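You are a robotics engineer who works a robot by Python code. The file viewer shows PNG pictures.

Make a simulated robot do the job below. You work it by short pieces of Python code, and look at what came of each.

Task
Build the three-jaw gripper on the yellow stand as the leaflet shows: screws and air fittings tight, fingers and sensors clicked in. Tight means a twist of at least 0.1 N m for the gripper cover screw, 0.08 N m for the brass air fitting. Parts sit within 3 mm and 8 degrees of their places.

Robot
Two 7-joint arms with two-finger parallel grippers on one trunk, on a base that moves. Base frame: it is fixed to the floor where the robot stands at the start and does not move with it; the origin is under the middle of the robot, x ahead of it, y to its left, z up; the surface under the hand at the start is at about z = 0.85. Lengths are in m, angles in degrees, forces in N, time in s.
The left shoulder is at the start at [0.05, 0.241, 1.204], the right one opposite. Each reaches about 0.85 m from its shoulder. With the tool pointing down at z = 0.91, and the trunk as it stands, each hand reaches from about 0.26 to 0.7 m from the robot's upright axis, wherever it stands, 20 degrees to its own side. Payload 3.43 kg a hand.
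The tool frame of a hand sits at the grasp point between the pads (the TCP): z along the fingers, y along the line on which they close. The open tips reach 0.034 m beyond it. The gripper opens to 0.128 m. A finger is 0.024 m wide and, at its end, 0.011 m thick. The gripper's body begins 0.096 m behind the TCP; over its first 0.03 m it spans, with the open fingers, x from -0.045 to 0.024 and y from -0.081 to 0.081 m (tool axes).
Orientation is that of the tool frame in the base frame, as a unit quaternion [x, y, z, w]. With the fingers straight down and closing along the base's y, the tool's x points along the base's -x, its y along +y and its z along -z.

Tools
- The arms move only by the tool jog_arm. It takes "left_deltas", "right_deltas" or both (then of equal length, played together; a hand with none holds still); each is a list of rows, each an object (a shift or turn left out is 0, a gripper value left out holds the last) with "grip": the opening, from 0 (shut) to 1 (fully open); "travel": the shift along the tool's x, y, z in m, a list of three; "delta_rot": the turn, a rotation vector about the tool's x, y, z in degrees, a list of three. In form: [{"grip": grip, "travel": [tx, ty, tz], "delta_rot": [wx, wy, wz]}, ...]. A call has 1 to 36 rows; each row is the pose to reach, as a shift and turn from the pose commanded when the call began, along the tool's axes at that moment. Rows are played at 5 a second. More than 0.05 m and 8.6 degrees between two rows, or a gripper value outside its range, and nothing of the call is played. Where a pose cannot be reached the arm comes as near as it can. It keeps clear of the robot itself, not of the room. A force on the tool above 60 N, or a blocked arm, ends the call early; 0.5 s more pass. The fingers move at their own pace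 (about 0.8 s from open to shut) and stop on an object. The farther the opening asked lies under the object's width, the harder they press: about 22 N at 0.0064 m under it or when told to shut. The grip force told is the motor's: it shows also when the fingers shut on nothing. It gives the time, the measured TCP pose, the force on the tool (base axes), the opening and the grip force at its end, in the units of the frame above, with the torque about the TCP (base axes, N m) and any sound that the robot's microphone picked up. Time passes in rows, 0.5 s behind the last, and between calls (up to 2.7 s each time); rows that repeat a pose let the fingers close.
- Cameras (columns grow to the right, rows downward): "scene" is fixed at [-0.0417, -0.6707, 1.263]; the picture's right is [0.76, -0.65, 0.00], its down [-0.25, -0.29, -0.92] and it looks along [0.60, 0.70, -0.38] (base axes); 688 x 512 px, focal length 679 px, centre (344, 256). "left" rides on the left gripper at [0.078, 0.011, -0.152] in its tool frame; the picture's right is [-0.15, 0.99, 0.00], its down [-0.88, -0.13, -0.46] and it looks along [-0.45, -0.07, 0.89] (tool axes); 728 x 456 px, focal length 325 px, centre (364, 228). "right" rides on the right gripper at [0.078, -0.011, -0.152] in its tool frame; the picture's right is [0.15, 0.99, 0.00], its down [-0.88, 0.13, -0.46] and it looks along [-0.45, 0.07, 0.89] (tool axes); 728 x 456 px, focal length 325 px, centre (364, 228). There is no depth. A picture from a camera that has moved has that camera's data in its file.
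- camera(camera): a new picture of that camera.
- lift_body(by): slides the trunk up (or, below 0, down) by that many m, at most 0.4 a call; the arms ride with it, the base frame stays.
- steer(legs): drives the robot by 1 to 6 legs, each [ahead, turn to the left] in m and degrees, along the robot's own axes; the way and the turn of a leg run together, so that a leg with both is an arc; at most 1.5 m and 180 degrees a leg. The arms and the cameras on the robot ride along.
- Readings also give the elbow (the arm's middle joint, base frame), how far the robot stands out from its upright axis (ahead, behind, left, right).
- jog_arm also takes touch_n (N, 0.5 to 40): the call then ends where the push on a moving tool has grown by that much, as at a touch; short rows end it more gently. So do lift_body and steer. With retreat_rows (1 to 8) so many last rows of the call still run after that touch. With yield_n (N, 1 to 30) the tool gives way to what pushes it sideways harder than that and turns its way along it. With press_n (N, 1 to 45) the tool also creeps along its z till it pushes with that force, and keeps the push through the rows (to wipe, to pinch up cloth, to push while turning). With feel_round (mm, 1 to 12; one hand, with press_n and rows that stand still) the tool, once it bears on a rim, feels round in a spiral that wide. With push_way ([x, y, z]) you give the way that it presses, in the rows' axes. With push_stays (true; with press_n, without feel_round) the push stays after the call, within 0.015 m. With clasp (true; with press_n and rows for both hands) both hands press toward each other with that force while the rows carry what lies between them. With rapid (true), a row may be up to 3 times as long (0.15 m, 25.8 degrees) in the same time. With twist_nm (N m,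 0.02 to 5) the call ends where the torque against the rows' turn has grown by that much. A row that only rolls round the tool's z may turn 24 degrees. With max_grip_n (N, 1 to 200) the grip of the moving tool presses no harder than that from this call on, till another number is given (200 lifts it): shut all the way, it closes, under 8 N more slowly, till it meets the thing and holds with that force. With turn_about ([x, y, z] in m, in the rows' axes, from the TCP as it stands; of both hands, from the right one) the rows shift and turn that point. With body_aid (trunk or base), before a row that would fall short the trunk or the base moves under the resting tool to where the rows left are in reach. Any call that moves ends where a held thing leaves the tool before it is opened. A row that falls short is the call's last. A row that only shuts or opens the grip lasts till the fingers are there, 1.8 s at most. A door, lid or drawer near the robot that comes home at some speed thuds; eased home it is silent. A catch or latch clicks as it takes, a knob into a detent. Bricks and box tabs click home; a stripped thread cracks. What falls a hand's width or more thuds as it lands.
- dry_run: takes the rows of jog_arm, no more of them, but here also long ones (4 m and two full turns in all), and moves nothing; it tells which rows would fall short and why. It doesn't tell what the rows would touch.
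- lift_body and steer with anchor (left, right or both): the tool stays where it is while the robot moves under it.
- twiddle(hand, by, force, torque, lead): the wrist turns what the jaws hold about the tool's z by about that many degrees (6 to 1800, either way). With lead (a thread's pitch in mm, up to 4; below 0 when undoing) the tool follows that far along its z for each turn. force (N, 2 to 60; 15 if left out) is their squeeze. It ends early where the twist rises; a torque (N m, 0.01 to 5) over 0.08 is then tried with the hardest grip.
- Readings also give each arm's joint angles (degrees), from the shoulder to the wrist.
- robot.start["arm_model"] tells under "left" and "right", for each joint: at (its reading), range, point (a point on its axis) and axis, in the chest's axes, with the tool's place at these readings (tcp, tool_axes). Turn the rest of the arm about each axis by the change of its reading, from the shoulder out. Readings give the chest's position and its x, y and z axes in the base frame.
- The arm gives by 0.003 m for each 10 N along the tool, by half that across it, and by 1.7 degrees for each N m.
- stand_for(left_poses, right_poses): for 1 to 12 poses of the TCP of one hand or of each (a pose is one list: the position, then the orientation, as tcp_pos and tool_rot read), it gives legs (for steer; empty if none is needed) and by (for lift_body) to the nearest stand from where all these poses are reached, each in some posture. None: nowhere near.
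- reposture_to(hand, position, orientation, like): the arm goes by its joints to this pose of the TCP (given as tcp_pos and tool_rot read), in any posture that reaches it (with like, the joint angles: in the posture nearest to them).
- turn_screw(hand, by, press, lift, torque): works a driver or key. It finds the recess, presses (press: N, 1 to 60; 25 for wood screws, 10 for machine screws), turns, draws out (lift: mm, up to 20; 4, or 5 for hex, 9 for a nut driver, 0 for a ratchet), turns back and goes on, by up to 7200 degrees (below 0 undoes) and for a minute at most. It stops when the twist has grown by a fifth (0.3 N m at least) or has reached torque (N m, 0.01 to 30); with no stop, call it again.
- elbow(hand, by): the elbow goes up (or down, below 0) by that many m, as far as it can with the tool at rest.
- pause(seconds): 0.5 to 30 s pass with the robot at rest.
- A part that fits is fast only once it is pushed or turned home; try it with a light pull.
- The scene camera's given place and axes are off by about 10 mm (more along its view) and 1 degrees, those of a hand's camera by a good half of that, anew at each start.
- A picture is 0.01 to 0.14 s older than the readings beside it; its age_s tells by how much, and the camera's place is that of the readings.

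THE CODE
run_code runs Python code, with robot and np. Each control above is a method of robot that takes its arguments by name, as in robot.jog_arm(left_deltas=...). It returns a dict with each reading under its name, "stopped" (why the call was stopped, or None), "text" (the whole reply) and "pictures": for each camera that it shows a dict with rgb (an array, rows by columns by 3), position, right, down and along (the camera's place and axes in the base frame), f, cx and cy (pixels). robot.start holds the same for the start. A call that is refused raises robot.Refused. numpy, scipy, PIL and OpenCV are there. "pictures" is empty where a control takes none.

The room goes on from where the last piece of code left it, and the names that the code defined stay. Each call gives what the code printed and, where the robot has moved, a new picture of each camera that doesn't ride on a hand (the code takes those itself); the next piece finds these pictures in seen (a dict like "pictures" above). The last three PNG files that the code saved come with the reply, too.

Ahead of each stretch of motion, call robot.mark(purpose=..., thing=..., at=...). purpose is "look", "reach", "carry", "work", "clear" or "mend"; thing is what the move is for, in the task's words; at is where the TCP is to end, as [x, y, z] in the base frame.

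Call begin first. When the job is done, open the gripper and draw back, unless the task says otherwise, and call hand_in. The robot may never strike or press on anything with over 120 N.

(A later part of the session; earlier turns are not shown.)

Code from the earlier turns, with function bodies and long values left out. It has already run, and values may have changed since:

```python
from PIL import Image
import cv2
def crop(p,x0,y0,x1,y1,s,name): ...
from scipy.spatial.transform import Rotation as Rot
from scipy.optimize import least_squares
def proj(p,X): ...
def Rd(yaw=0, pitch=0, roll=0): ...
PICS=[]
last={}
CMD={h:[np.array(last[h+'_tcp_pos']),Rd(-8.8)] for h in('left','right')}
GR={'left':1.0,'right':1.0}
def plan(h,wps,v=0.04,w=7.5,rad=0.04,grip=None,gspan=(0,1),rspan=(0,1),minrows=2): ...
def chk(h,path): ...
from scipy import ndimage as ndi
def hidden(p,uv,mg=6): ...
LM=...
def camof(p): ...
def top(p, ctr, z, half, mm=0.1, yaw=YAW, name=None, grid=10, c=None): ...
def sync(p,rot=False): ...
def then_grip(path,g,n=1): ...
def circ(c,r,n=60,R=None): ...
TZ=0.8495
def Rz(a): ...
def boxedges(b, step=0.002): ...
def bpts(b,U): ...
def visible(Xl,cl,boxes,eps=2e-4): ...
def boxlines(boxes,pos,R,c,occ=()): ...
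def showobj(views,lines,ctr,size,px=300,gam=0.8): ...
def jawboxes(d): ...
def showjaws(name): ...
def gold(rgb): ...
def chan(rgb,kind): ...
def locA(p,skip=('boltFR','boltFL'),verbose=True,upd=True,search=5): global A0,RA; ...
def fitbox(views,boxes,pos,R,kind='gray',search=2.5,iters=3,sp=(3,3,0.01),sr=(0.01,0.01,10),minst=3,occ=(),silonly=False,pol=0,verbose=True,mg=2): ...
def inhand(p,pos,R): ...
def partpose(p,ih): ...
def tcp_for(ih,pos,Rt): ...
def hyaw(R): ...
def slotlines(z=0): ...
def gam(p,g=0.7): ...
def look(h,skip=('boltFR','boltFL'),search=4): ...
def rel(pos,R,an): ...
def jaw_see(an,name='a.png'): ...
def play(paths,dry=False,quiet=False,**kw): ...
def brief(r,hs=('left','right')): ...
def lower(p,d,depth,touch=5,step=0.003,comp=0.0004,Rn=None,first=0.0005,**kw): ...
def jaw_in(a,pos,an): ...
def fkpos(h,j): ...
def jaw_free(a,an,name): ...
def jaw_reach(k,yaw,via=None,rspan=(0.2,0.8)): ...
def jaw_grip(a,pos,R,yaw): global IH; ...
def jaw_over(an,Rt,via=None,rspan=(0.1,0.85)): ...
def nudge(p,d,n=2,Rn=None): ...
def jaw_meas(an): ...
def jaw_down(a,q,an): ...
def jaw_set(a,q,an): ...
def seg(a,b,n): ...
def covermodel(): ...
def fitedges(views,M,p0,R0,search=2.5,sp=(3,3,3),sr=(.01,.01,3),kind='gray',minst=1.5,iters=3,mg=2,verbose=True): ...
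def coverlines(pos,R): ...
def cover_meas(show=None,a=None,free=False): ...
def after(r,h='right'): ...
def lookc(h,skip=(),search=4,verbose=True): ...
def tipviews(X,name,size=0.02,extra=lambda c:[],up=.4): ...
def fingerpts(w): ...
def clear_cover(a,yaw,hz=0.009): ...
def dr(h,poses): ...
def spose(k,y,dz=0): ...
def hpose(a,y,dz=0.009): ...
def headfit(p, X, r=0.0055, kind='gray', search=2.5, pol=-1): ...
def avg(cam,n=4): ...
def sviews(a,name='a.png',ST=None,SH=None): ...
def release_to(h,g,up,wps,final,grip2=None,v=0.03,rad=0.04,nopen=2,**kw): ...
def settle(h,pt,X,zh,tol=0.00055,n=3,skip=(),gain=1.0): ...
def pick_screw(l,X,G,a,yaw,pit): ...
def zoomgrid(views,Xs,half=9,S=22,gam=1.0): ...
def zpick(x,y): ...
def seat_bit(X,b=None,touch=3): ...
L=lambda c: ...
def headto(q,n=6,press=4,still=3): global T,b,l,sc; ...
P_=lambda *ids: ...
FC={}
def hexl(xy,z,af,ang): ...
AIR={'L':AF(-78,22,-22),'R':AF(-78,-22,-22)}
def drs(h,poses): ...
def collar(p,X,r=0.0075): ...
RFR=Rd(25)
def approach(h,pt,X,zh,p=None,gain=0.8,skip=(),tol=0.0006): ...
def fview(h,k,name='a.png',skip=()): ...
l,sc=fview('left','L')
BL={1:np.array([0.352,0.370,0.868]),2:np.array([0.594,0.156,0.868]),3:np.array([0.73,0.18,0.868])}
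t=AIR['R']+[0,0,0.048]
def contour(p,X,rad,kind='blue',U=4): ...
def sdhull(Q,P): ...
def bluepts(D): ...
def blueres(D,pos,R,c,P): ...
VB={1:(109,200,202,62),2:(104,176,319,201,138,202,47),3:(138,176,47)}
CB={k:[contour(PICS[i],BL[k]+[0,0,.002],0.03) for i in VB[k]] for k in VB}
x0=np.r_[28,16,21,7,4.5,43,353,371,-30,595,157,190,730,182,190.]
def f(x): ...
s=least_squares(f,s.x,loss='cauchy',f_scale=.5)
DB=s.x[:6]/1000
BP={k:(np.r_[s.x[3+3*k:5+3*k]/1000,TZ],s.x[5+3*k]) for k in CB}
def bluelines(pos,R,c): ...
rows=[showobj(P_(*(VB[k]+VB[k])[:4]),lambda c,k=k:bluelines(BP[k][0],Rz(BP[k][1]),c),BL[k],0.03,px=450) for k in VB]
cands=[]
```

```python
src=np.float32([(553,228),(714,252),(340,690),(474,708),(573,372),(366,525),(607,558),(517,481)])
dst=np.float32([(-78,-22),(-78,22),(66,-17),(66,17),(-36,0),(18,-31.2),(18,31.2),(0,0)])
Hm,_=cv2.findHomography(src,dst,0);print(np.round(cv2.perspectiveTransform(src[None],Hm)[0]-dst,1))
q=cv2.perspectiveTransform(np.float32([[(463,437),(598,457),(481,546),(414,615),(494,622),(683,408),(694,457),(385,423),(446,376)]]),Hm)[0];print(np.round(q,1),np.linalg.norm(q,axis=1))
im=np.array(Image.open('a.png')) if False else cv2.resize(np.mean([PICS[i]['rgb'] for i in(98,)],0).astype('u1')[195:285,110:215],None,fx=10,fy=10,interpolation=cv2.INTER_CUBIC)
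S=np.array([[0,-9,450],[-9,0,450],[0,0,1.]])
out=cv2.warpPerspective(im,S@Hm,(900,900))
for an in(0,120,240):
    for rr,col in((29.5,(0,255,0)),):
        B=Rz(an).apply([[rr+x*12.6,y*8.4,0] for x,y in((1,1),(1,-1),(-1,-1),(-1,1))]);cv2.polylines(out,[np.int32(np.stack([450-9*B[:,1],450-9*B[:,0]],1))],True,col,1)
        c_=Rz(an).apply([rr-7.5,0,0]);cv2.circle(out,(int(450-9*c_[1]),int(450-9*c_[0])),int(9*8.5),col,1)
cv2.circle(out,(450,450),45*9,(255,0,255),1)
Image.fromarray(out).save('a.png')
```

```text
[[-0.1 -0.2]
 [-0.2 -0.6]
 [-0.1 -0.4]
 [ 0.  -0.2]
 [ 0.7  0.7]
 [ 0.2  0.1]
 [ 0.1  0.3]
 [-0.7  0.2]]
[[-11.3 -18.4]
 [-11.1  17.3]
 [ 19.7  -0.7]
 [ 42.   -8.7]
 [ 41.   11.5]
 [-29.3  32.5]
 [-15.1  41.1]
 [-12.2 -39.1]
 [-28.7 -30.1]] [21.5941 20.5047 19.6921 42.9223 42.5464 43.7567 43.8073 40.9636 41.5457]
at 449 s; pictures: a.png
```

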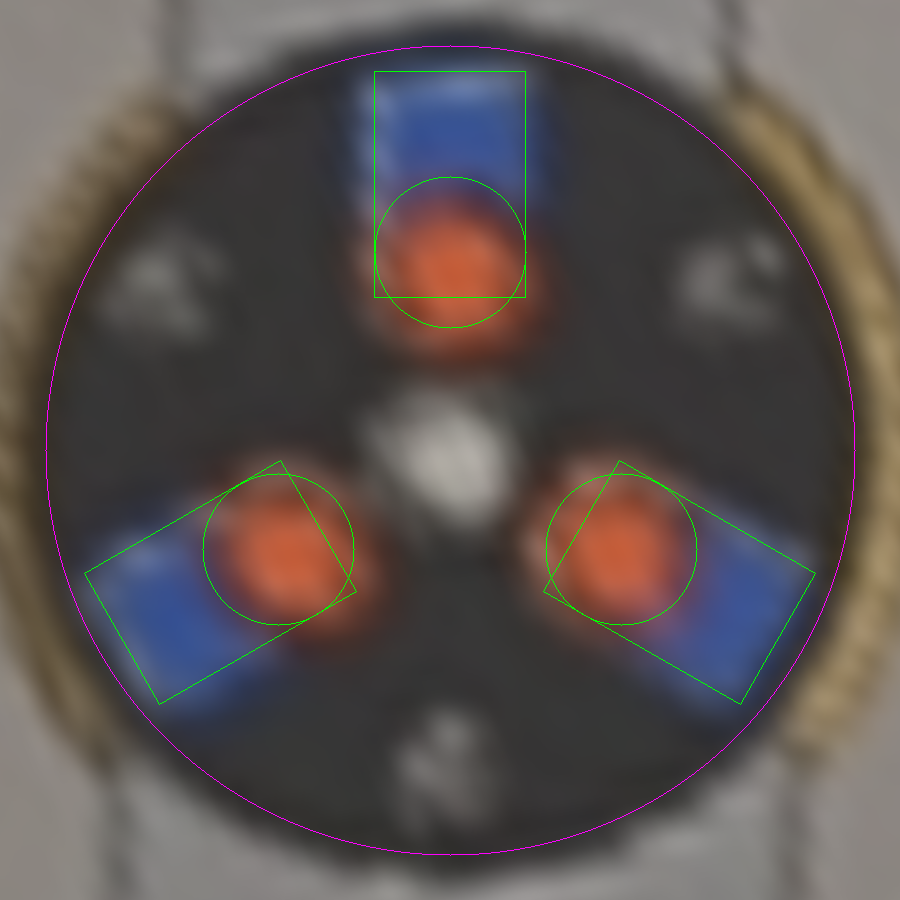

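```python
b=lookc('right');X=collar(b,np.r_[FC['R'][:2],0.8990]);print(X)
sync(b);sync(l);p0=CMD['left'][0].copy()
GB=np.array([0,0,0.034+0.005])     # underside of the blue block, 5 mm beyond the finger tips
RB1=Rd(BP[1][1]);tB1=BP[1][0]-RB1.apply(GB)
robot.mark(purpose='reach',thing='second brass air fitting',at=list(np.r_[X[0][:2],0.9175]))
CMD['left'][1]=Rd(hyaw(CMD['left'][1]))
pl=release_to('left',None,(0.004,0.012,0.024),[p0+[0,0,0.055],np.array([0.33,0.34,1.02]),tB1+[0,0,0.08]],(tB1+[0,0,0.025],RB1),nopen=0,rad=0.04,grip2=0.030/0.128,v=0.03,rspan=(0,0.85))
pr=plan('right',[np.r_[X[0][:2],0.918]],v=0.006,minrows=4)
chk('left',pl);r=play({'left':pl,'right':pr},dry=True)
def bluefit(views,pos,yaw,tilt=False,R0=None,sp=(5,5,0.01),sr=(0.01,0.01,10),verbose=True):
    R0=R0 or Rz(yaw);CS=[contour(p,pos+R0.apply([0,0,.02]),0.03) for p in views]
    g=lambda x:(pos+x[:3]/1000,Rot.from_rotvec(np.radians(x[3:]))*R0)
    f=lambda x:np.concatenate([blueres(DB,*g(x),c,P)/.4 for c,P in CS]+[x[:3]/sp,x[3:]/sr])
    s=least_squares(f,np.zeros(6),loss='soft_l1',f_scale=3);s=least_squares(f,s.x,loss='cauchy',f_scale=1.2)
    P,R=g(s.x)
    if verbose:print('  blue',P,np.round(R.as_euler('ZYX',degrees=True),1),'n',len(s.fun)-6,'med',round(float(np.median(np.abs(s.fun[:-6])))*.4,2))
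    return P,R
if 'short' not in r['text']:
    r=play({'left':pl,'right':pr})
    b=lookc('right');l=lookc('left')
    X=collar(b,np.r_[FC['R'][:2],0.8990]);print(X,'in hand',b['fit'][1].inv().apply(X[0]-b['fit'][0]))
    P1,R1=bluefit([l],*BP[1]);print(inhand(l,P1,R1)[0])
    Image.fromarray(np.hstack([showobj([l],lambda c:bluelines(P1,R1,c),P1+[0,0,.02],0.04,px=700),showobj([b],lambda c:[circ(X[0],X[1])],X[0],0.03,px=700)])).save('a.png')
    Image.fromarray(l['rgb']).resize((1456,912),Image.BICUBIC).save('b.png')
```

```text
right 349 [0.4436 0.0033 0.9398] vs cmd [-0.7  0.4 -1.2] {'boltNR': 0.1, 'boltFR': 0.1, 'trR': 0.1}
(array([0.4446, 0.0028, 0.899 ]), np.float64(0.007595062132630697), np.int64(40), 0.3765790124679674)
ik worst mm 6.9 min [  63.   26.  -76.  137.   76. -105.  -36.] max [ 85.  68. -66. 141. 102. -91.  49.] end [ 63.  68. -75. 140.  76. -91.  48.]
28 rows: every row is in reach
t=454.7 stop=None
 left: p=[0.3527, 0.3724, 0.9154] F=[-0.2, 0.5, -0.3] T=[0.0, -0.02, 0.01] w=0.0299 g=0.1 j=[73.8, 68.4, -87.2, 140.1, 75.8, -86.8, 49.5]
 right: p=[0.4431, 0.0042, 0.919] F=[-0.4, 0.4, 0.2] T=[-0.01, -0.01, 0.0] w=0.0311 g=0.0 j=[88.6, 30.0, -98.1, 101.4, 87.1, -82.0, 38.0]
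   right 350 [0.4443 0.0033 0.9181] vs cmd [-0.4  0.5  0.1] {'boltNR': 0.1, 'boltFR': 0.1, 'trR': 0.0}
   left 351 [0.3526 0.372  0.9154] vs cmd [ 0.5 -0.4  1.9] {'boltNL': 0.0}
(array([0.4445, 0.0028, 0.899 ]), np.float64(0.0076663338059792885), np.int64(39), 0.42862211343883305) in hand [-0.0001 -0.0005  0.0191]
  blue [0.3515 0.3728 0.8495] [-32.6   0.   -0. ] n 135 med 0.37
[ 0.0021 -0.0007  0.0659]
at 455 s; pictures: scene, a.png, b.png
```

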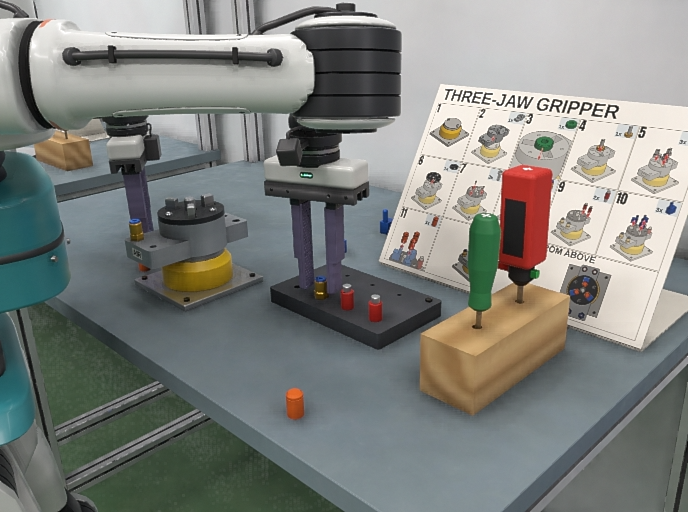

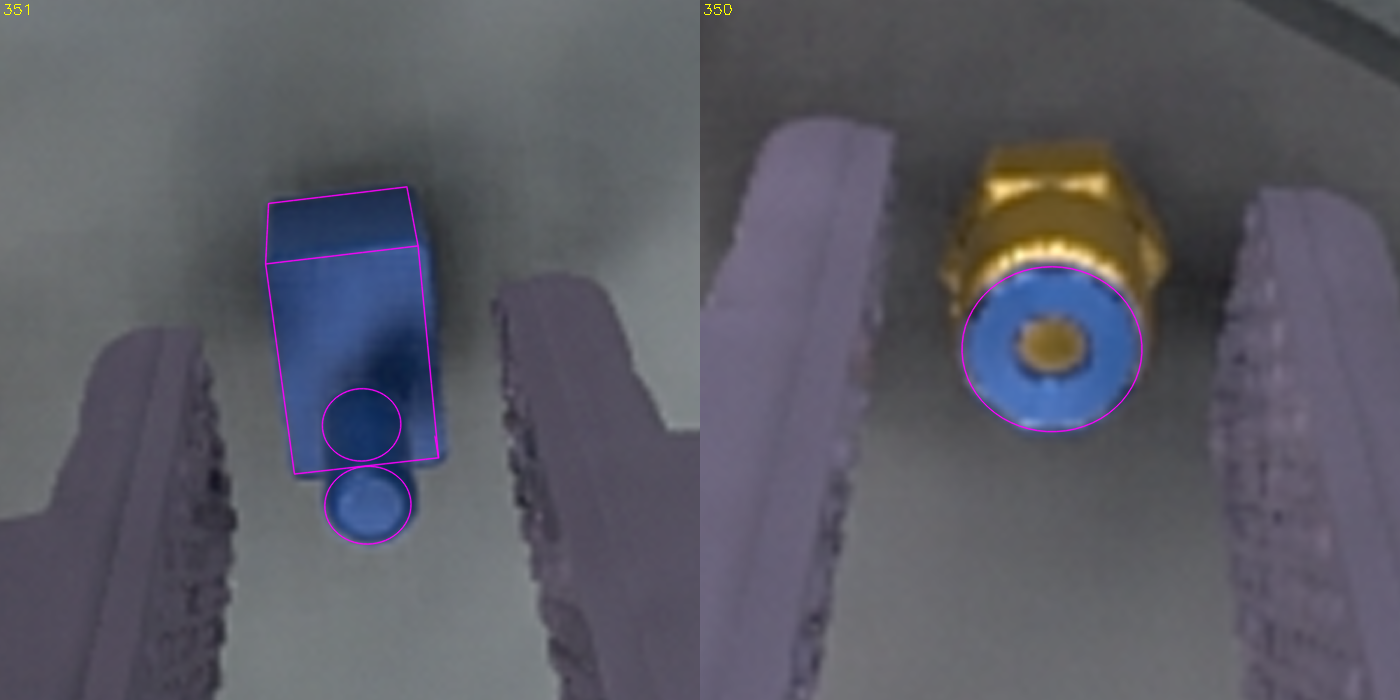

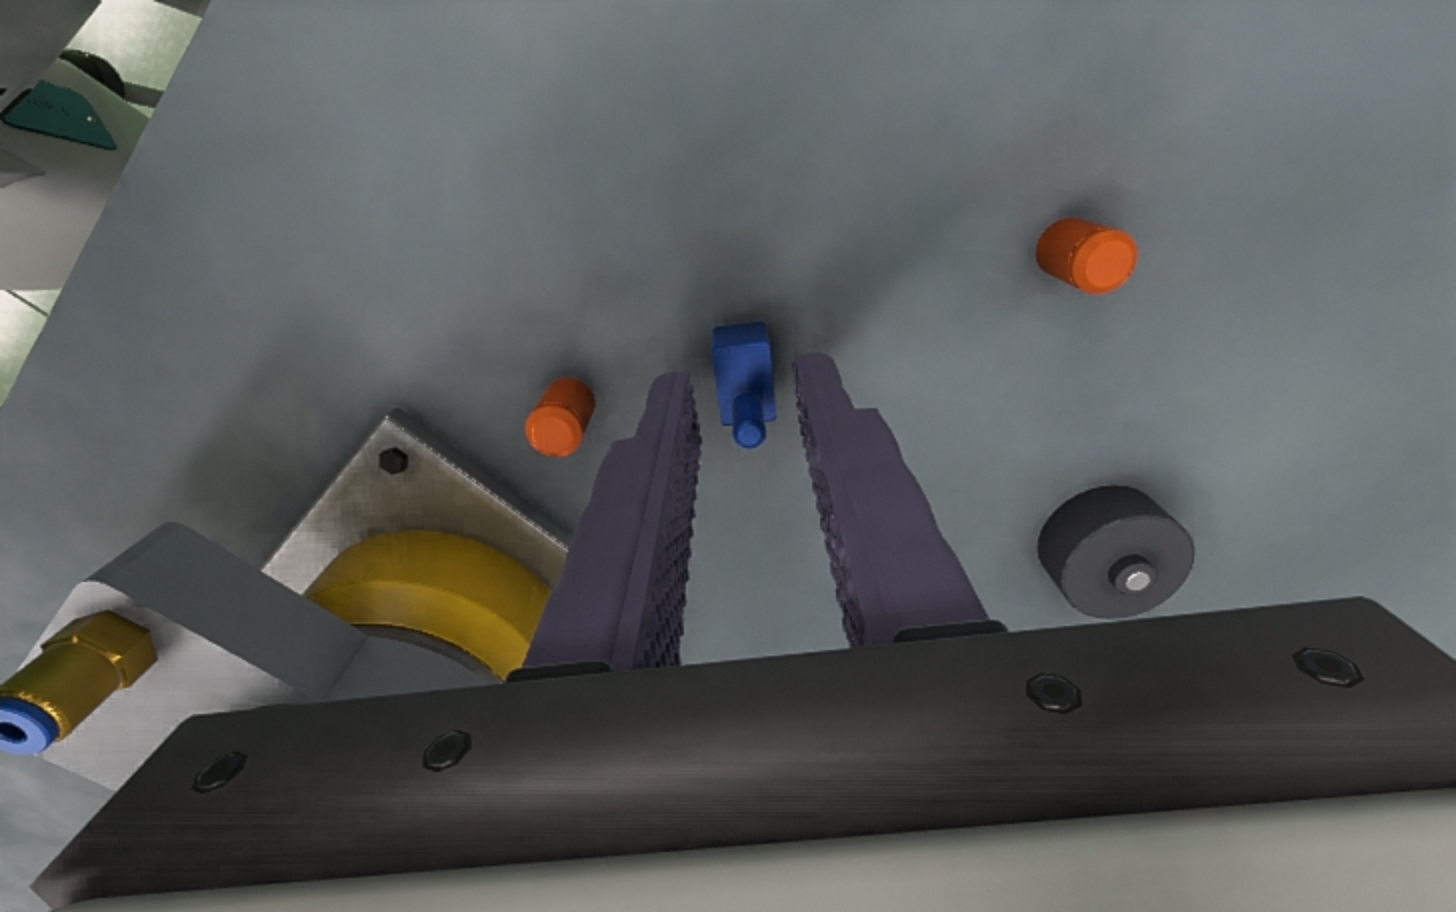

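```python
sync(b);sync(l)
tr=np.r_[X[0][:2],0.9176]
RB1=Rd(-31.9);tl=P1+[0.0003,0.0002,0.0008]-RB1.apply(GB)
pl=then_grip(plan('left',[(tl,RB1)],v=0.008,minrows=4),0.0,2)
pr=[(tr,RFR,None)]*(len(pl)-2)+[(tr,RFR,0.0)]*2
r=play({'left':pl,'right':pr})
b0=lookc('right');l0=lookc('left')
X=collar(b0,np.r_[FC['R'][:2],0.8990]);IHf=b0['fit'][1].inv().apply(X[0]-b0['fit'][0]);print(X,'in hand',IHf)
Image.fromarray(np.hstack([showobj([l0],lambda c:bluelines(P1,R1,c),P1+[0,0,.02],0.04,px=700),showobj([b0],lambda c:[circ(X[0],X[1])],X[0],0.03,px=700)])).save('a.png')
t=AIR['R']+[0,0,0.048]
drs('right',[(t+[0.05,-0.08,0.08],Rd(25)),(t+[0,0,.04],Rd(70))]+[(t,Rd(y)) for y in(70,80,60,40,20,0,-20,-40,-50,-60,-70)]);
```

```text
t=457.0 stop=None
 left: p=[0.3526, 0.375, 0.8904] F=[0.9, 0.3, 0.0] T=[0.0, 0.01, 0.01] w=0.0173 g=21.6 j=[71.3, 68.2, -91.2, 138.5, 70.5, -83.1, 48.6]
 right: p=[0.4438, 0.0026, 0.918] F=[-0.2, 0.0, 0.9] T=[0.01, 0.0, 0.01] w=0.0158 g=22.0 j=[88.3, 29.9, -98.3, 101.1, 86.8, -81.8, 37.8]
   right 352 [0.4449 0.0026 0.9179] vs cmd [ 0.4 -0.1  0.3] {'boltNR': 0.2, 'boltFR': 0.2, 'trR': 0.1}
   left 353 [0.3525 0.3747 0.8903] vs cmd [0.7 1.7 1. ] {'boltNL': 0.1, 'or1': 0.2}
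(array([0.4442, 0.0021, 0.899 ]), np.float64(0.007342397956363578), np.int64(40), 0.3525625560552651) in hand [ 0.0007 -0.0001  0.0189]
every row is in reach
at 457 s; pictures: scene, a.png
```

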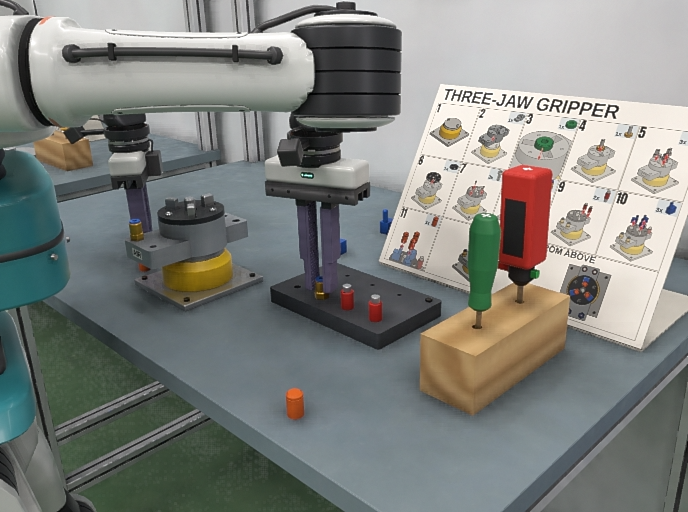

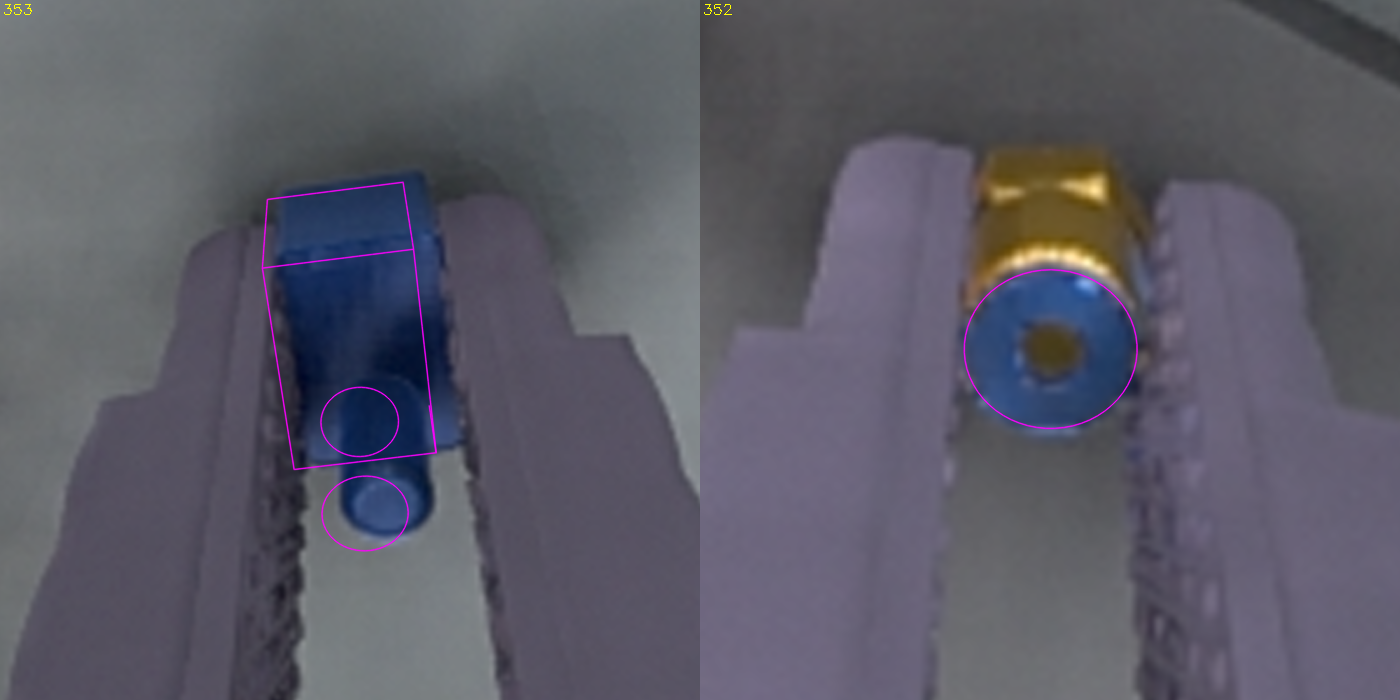

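```python
sync(b0);sync(l0);p0=CMD['right'][0].copy()
HEXB=np.array([0.0003,-0.0001,0.9179-0.8718]);RAI=Rd(65);t1=AIR['R']+[0,0,0.015]-RAI.apply(HEXB)
robot.mark(purpose='carry',thing='second brass air fitting',at=list(t1-[0,0,0.011]))
pr=release_to('right',None,(0.002,0.007,0.014),[p0+[0,0,0.09],np.array([0.32,0.10,1.03]),t1+[0,0,0.025]],(t1,RAI),nopen=0,rad=0.05)
pr+=[pr[-1]]
q0=CMD['left'][0].copy()
pl=release_to('left',None,(0.003,0.010),[q0+[0,0,0.06]],(np.array([0.37,0.425,1.02]),Rd(-45)),nopen=0,rad=0.04,v=0.025)
chk('left',pl);chk('right',pr)
r=play({'left':pl,'right':pr},dry=True)
if 'short' not in r['text']:
    r=play({'left':pl,'right':pr})
    b=lookc('right',('AairR',));sc=avg('scene',3)
    Hb=b['fit'][0]+b['fit'][1].apply(HEXB);print(Hb-AIR['R'])
    Image.fromarray(np.vstack([showobj([b,sc],f,AIR['R']+[0,0,.012],0.025,px=600) for f in(lambda c:[circ(Hb,.009),circ(Hb-[0,0,.008],.004),circ(AIR['R'],.0048),circ(Hb+[0,0,.0275],.0075)],lambda c:[])])).save('a.png')
    Image.fromarray(b['rgb']).resize((1456,912),Image.BICUBIC).save('c.png')
```

```text
ik worst mm 0.0 min [ 73.  68. -90. 137.  74. -99.  22.] max [ 89.  79. -77. 141.  99. -84.  48.] end [ 89.  79. -77. 137.  99. -99.  22.]
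ik worst mm 0.1 min [ 89.   4. -98. 102.  88. -91.  31.] max [101.  31. -87. 120. 102. -82.  41.] end [ 98.   4. -90. 117.  98. -87.  39.]
18 rows: every row is in reach
t=460.8 stop=None
 left: p=[0.3693, 0.4228, 1.0194] F=[0.7, 0.1, -0.1] T=[-0.04, -0.03, -0.02] w=0.0173 g=22.1 j=[86.9, 78.9, -75.3, 137.7, 97.2, -98.1, 23.1]
 right: p=[0.2877, 0.1777, 0.9975] F=[-0.9, 0.3, 0.3] T=[-0.04, 0.03, 0.0] w=0.0158 g=22.2 j=[97.6, 2.8, -90.4, 116.0, 97.4, -87.2, 39.3]
   right 354 [0.2879 0.179  0.9989] vs cmd [0.7 1.7 0.4] {'boltNR': 0.2, 'boltFR': 0.1}
[0.0004 0.0012 0.0154]
at 461 s; pictures: scene, a.png, c.png
```

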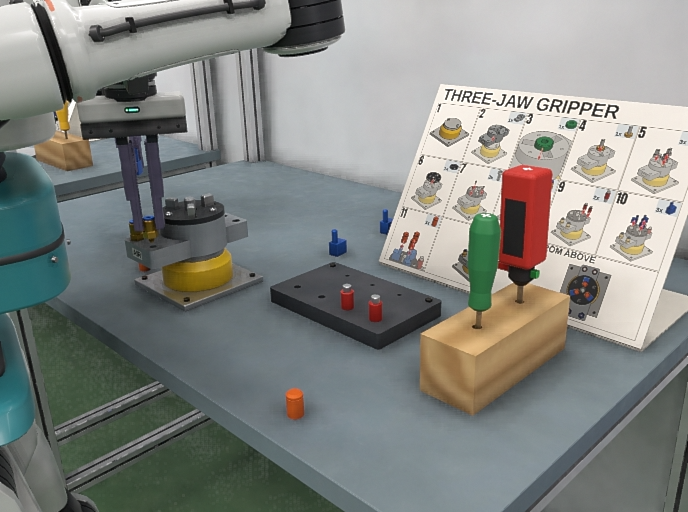

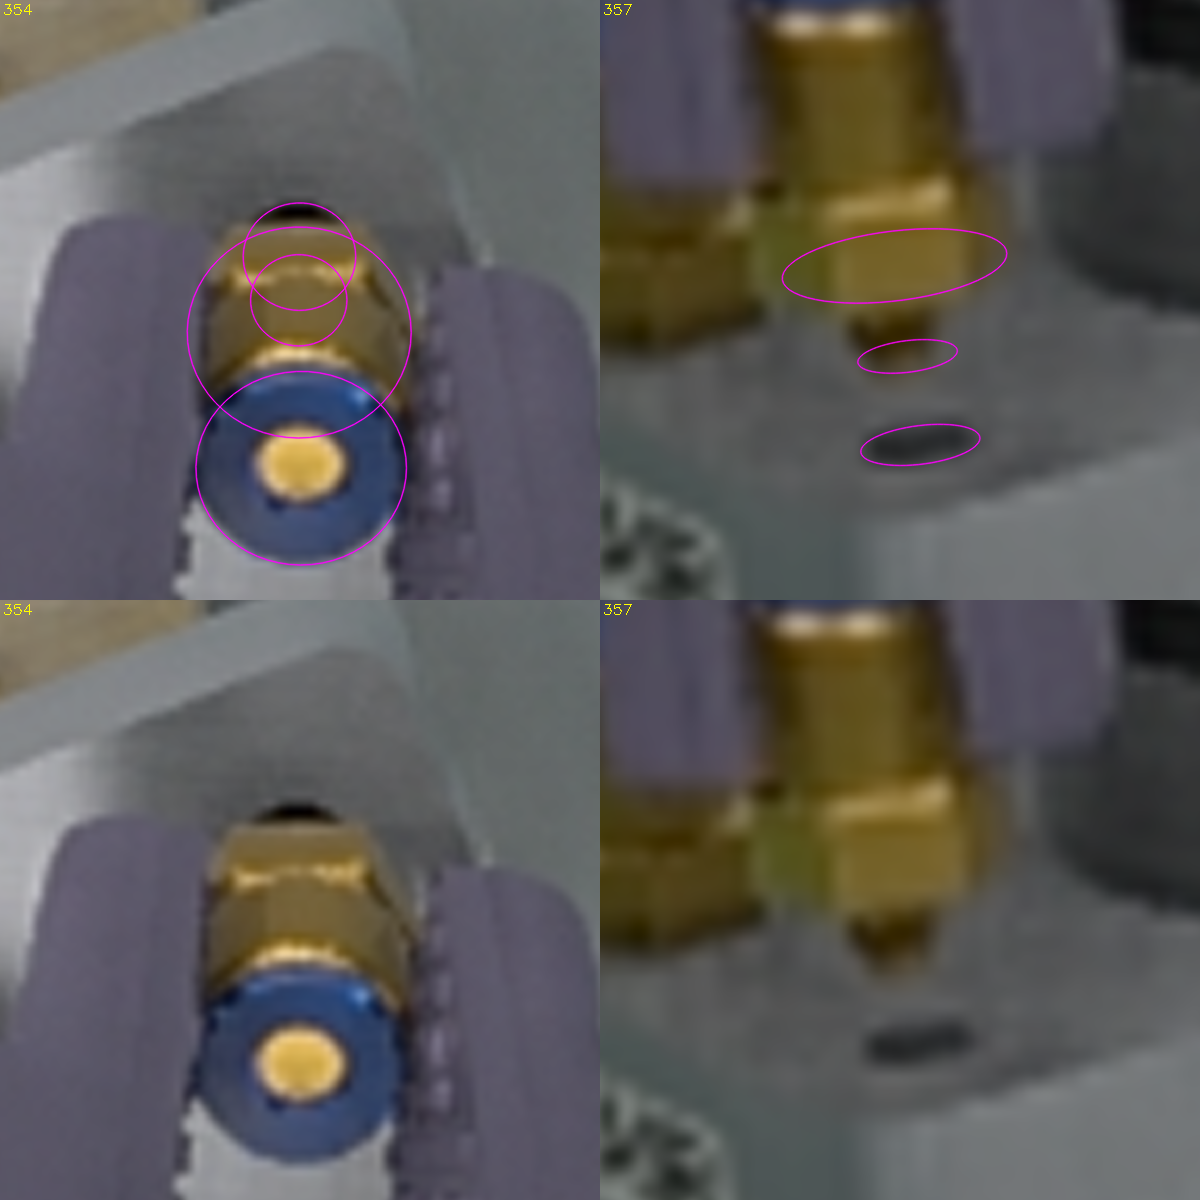

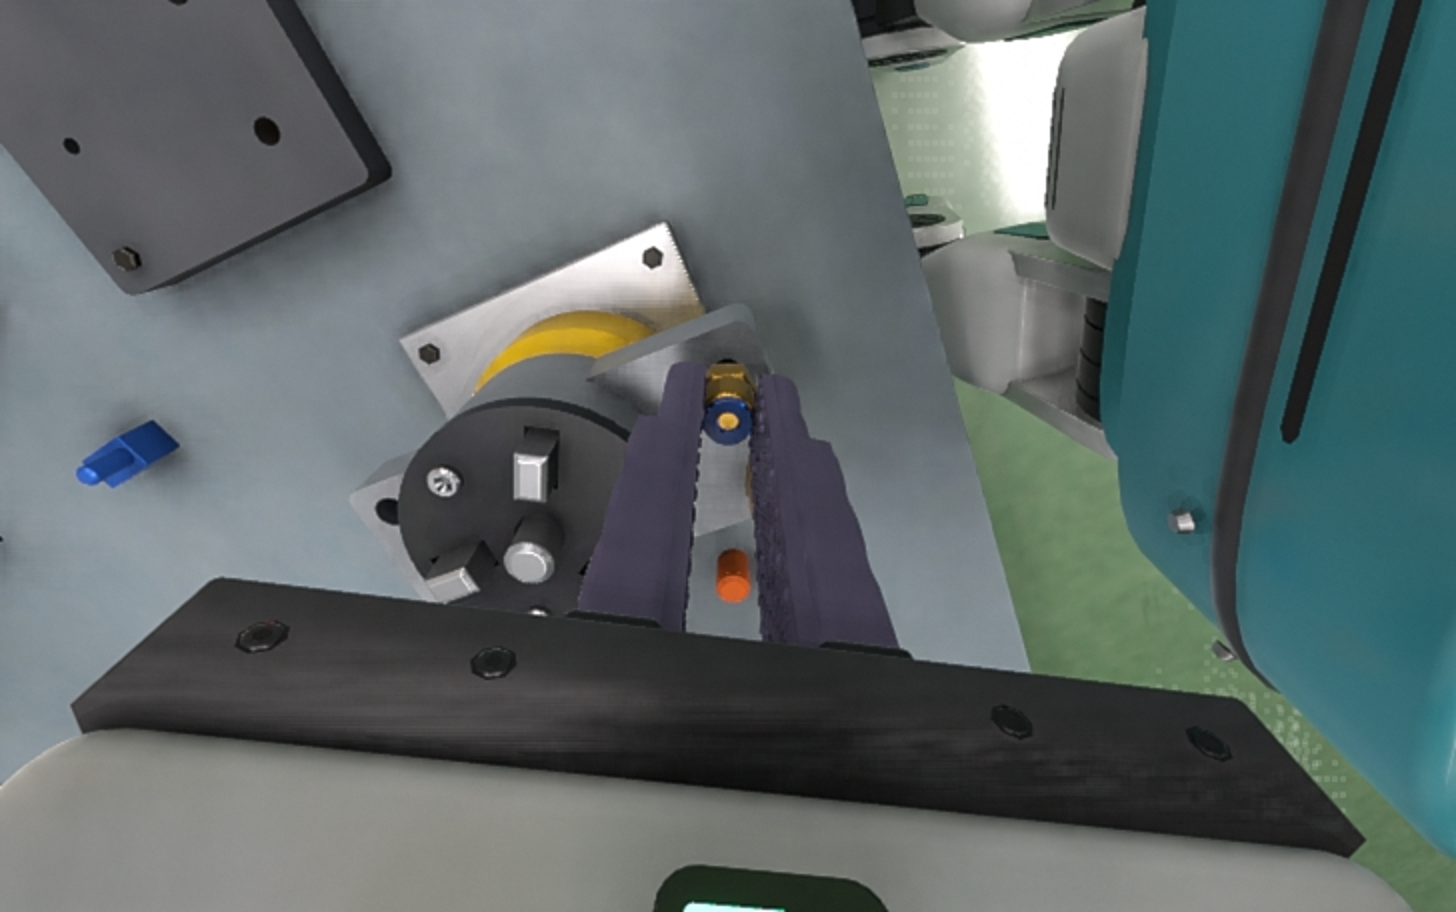

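```python
h='right';STUB=HEXB+[0,0,0.008]
b,d=approach(h,STUB,AIR['R']+[0.0002,-0.0001,0],0.002,b,skip=('AairR','AsL','AsR'))
if np.linalg.norm(d[:2])<0.0009:
    r=lower(b,d*0.5,-d[2]+0.008,touch=4,step=0.0015,comp=0.0,first=0.001)
def fview(h,k,name='a.png',skip=()):
    p=lookc(h,('Aair'+k,'AsL','AsR')+skip);sc=avg('scene',3)
    Image.fromarray(np.vstack([showobj([p,sc],f,AIR[k]+[0,0,.012],0.025,px=600) for f in(lambda c:[circ(AIR[k]+[0,0,z],rr) for z,rr in((0,.009),(0.0277,.0075))],lambda c:[])])).save(name)
    print('tcp - hole',np.round((p['fit'][0]-AIR[k])*1000,2));return p,sc
b,sc=fview('right','R');print(last["right joints allow a turn about the tool's z of"])
```

```text
right 358 [0.2869 0.1757 0.9939] vs cmd [-0.8 -2.3 -0.6] {'boltNR': 0.1, 'boltFR': 0.1}
  err mm [-0.75 -2.03  2.38]
  nudge mm [ 0.67  1.83 -0.38]
   right 359 [0.2873 0.1781 0.993 ] vs cmd [-0.3  0.6 -0.5] {'boltNR': 0.1, 'boltFR': 0.0}
  err mm [-0.24  0.47  1.49]
  shift mm [ 0.12 -0.24  0.  ]
t=464.2 stop=stopped in row 7 (right hand): the force on the tool changed by as much as was asked; the commanded pose now lies on the row's line, as far along as the tool got
 right: p=[0.2869, 0.1776, 0.9873] F=[0.6, -0.7, 0.4] T=[0.0, -0.04, 0.0] w=0.0157 g=21.3 j=[96.6, 3.2, -91.7, 116.9, 95.4, -86.1, 39.9]
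   right 360 [0.2874 0.1774 0.988 ] vs cmd [ 0.  -0.5  0.7] {'boltNR': 0.1, 'boltFR': 0.1}
tcp - hole [ 0.33  0.47 50.57]
[130.0, -210.0]
at 464 s; pictures: scene, a.png
```

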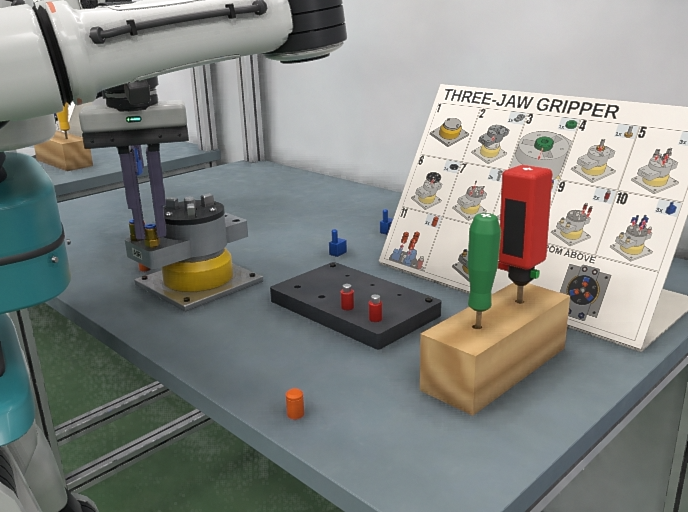

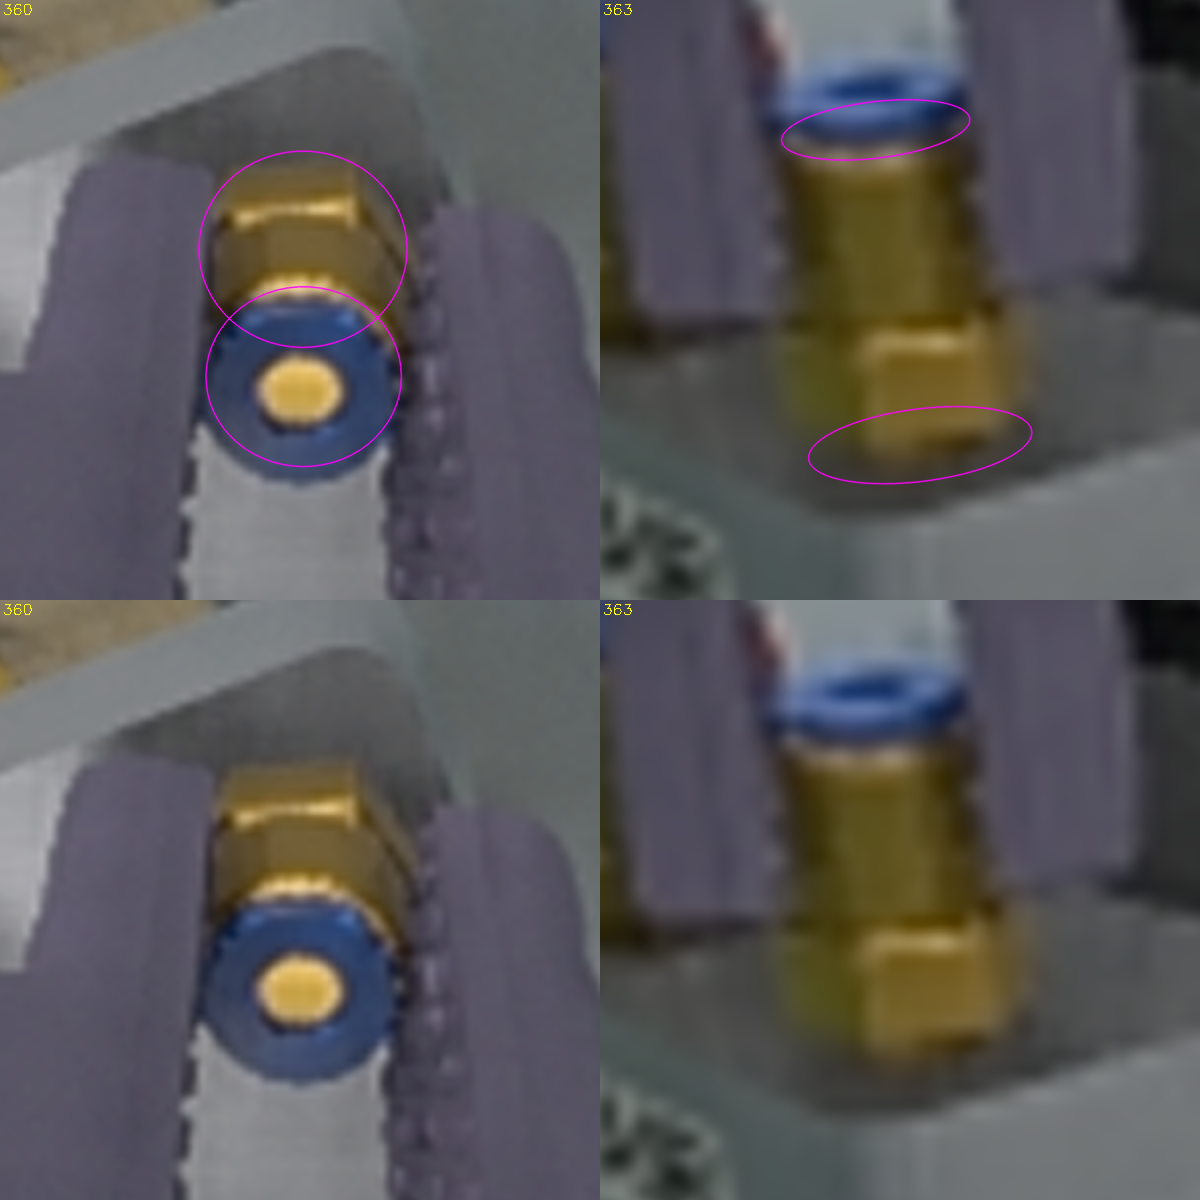

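```python
robot.mark(purpose='work',thing='second brass air fitting',at=list(AIR['R']+[0,0,0.0465]))
r=robot.twiddle(hand='right',by=1560,force=15,torque=0.15,lead=1.15);after(r,'right');GR['right']=r['right_gripper_width']/0.128
b,sc=fview('right','R')
```

```text
t=540.4 stop=None
 right: p=[0.2871, 0.1762, 0.9841] F=[-0.3, 0.6, -0.2] T=[-0.06, -0.01, 0.0] w=0.0258 g=0.0 j=[75.4, 2.1, -77.2, 117.0, 82.9, -106.6, 132.2]
 fingers rolled: 1173.0 | strokes: 9
  lean deg [0.48 0.94 0.  ] yaw -28.71
   right 364 [0.2873 0.1762 0.9849] vs cmd [ 0.2 -0.   0.8] {'boltNL': 0.1, 'or1': 0.1}
tcp - hole [ 0.21 -0.78 47.45]
at 540 s; pictures: scene, a.png
```

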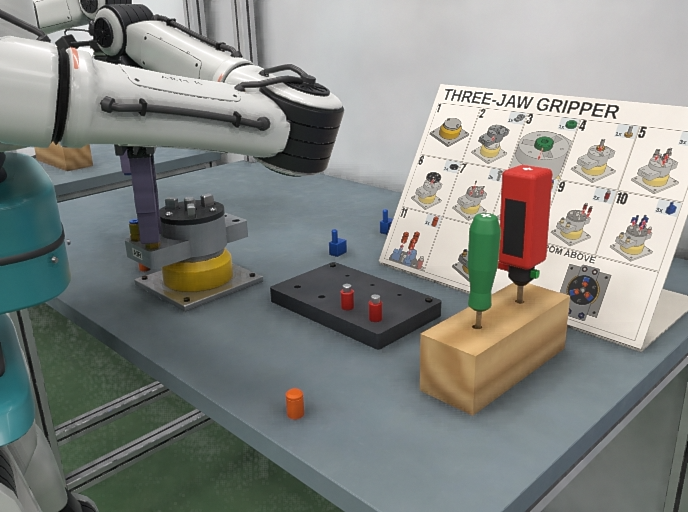

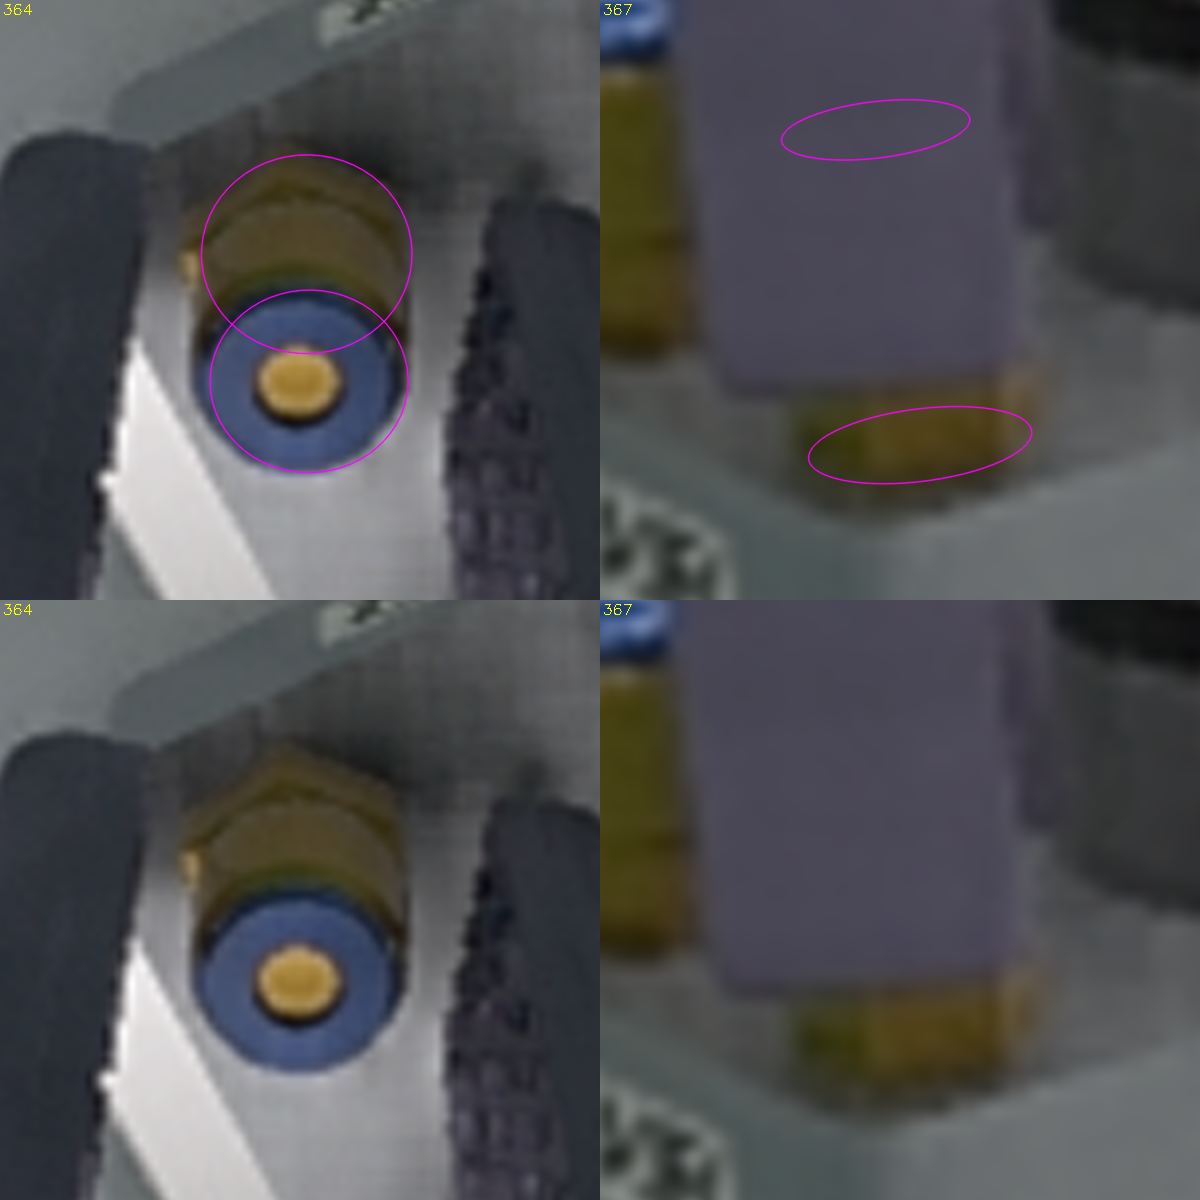

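```python
print(r['text'][-260:],last['right_elbow'])
r=robot.twiddle(hand='right',by=300,force=15,torque=0.15,lead=1.15);after(r,'right');GR['right']=r['right_gripper_width']/0.128
b,sc=fview('right','R');print(last['right_elbow'])
```

```text
-0.38, 0.021]
robot x, y, heading: [0.027, 0.177, -8.8]
stands out: [0.417, 0.28, 0.604, 0.3]
chest position: [0.0252, 0.1743, 1.208]
chest axes: [[0.9883, -0.1526, 0.0], [0.1526, 0.9883, 0.0], [0.0, 0.0, 1.0]]
stops so far: 1
fingers rolled: 1173.0
strokes: 9 [0.3364, -0.1123, 1.135]
t=567.6 stop=None
 right: p=[0.2865, 0.1754, 0.9842] F=[0.0, -0.4, -0.1] T=[0.01, 0.0, 0.02] w=0.0262 g=0.0 j=[77.1, 2.4, -78.5, 117.1, 83.9, -105.0, 72.5]
 fingers rolled: 300.0 | strokes: 3
  lean deg [ 0.26  0.79 -0.  ] yaw 31.33
   right 368 [0.2873 0.1758 0.985 ] vs cmd [0.8 0.4 0.8] {'boltNR': 0.1}
tcp - hole [ 0.18 -1.11 47.57]
[0.3391, -0.1143, 1.1436]
at 568 s; pictures: scene, a.png
```

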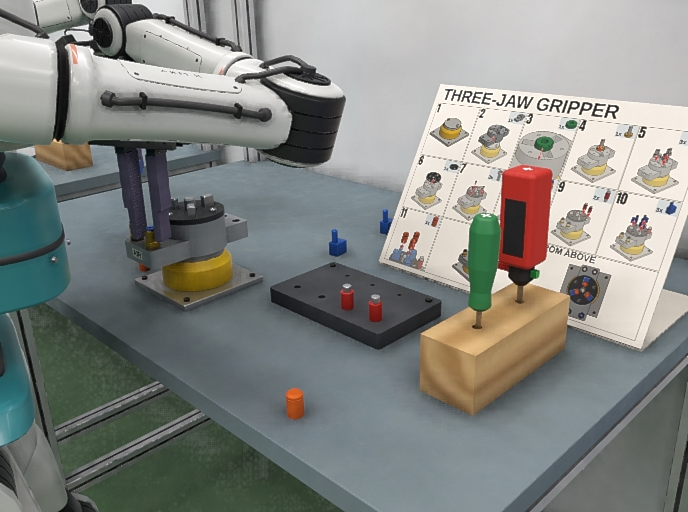

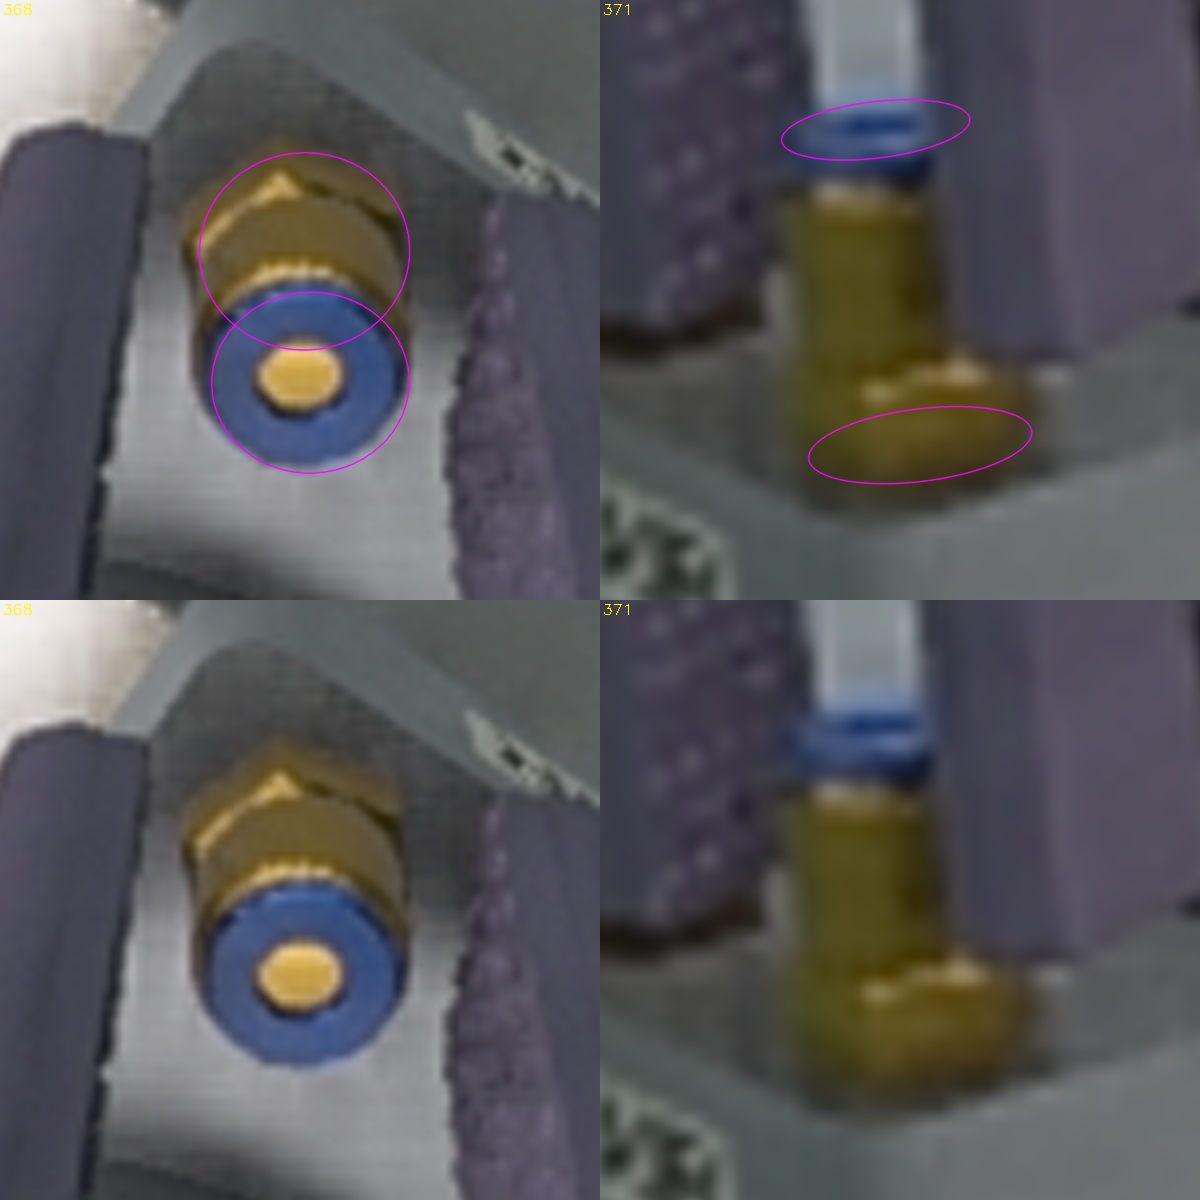

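```python
ba=avg('right',6);ba['fit']=b['fit']
X=collar(ba,np.r_[AIR['R'][:2],AIR['R'][2]+0.0272]);print(X,np.round((X[0]-AIR['R'])*1000,2))
ims=[top(p,X[0],AIR['R'][2]+0.0088,0.015,mm=0.04,yaw=0,grid=2) for p in(ba,PICS[364])]
Image.fromarray(np.uint8(255*(np.hstack(ims)/255.)**.6)).save('a.png')
```

```text
(array([0.2871, 0.1761, 0.9646]), np.float64(0.007534694792376226), np.int64(40), 0.15650025528245046) [ 0.01 -0.8  27.2 ]
at 568 s; pictures: a.png
```

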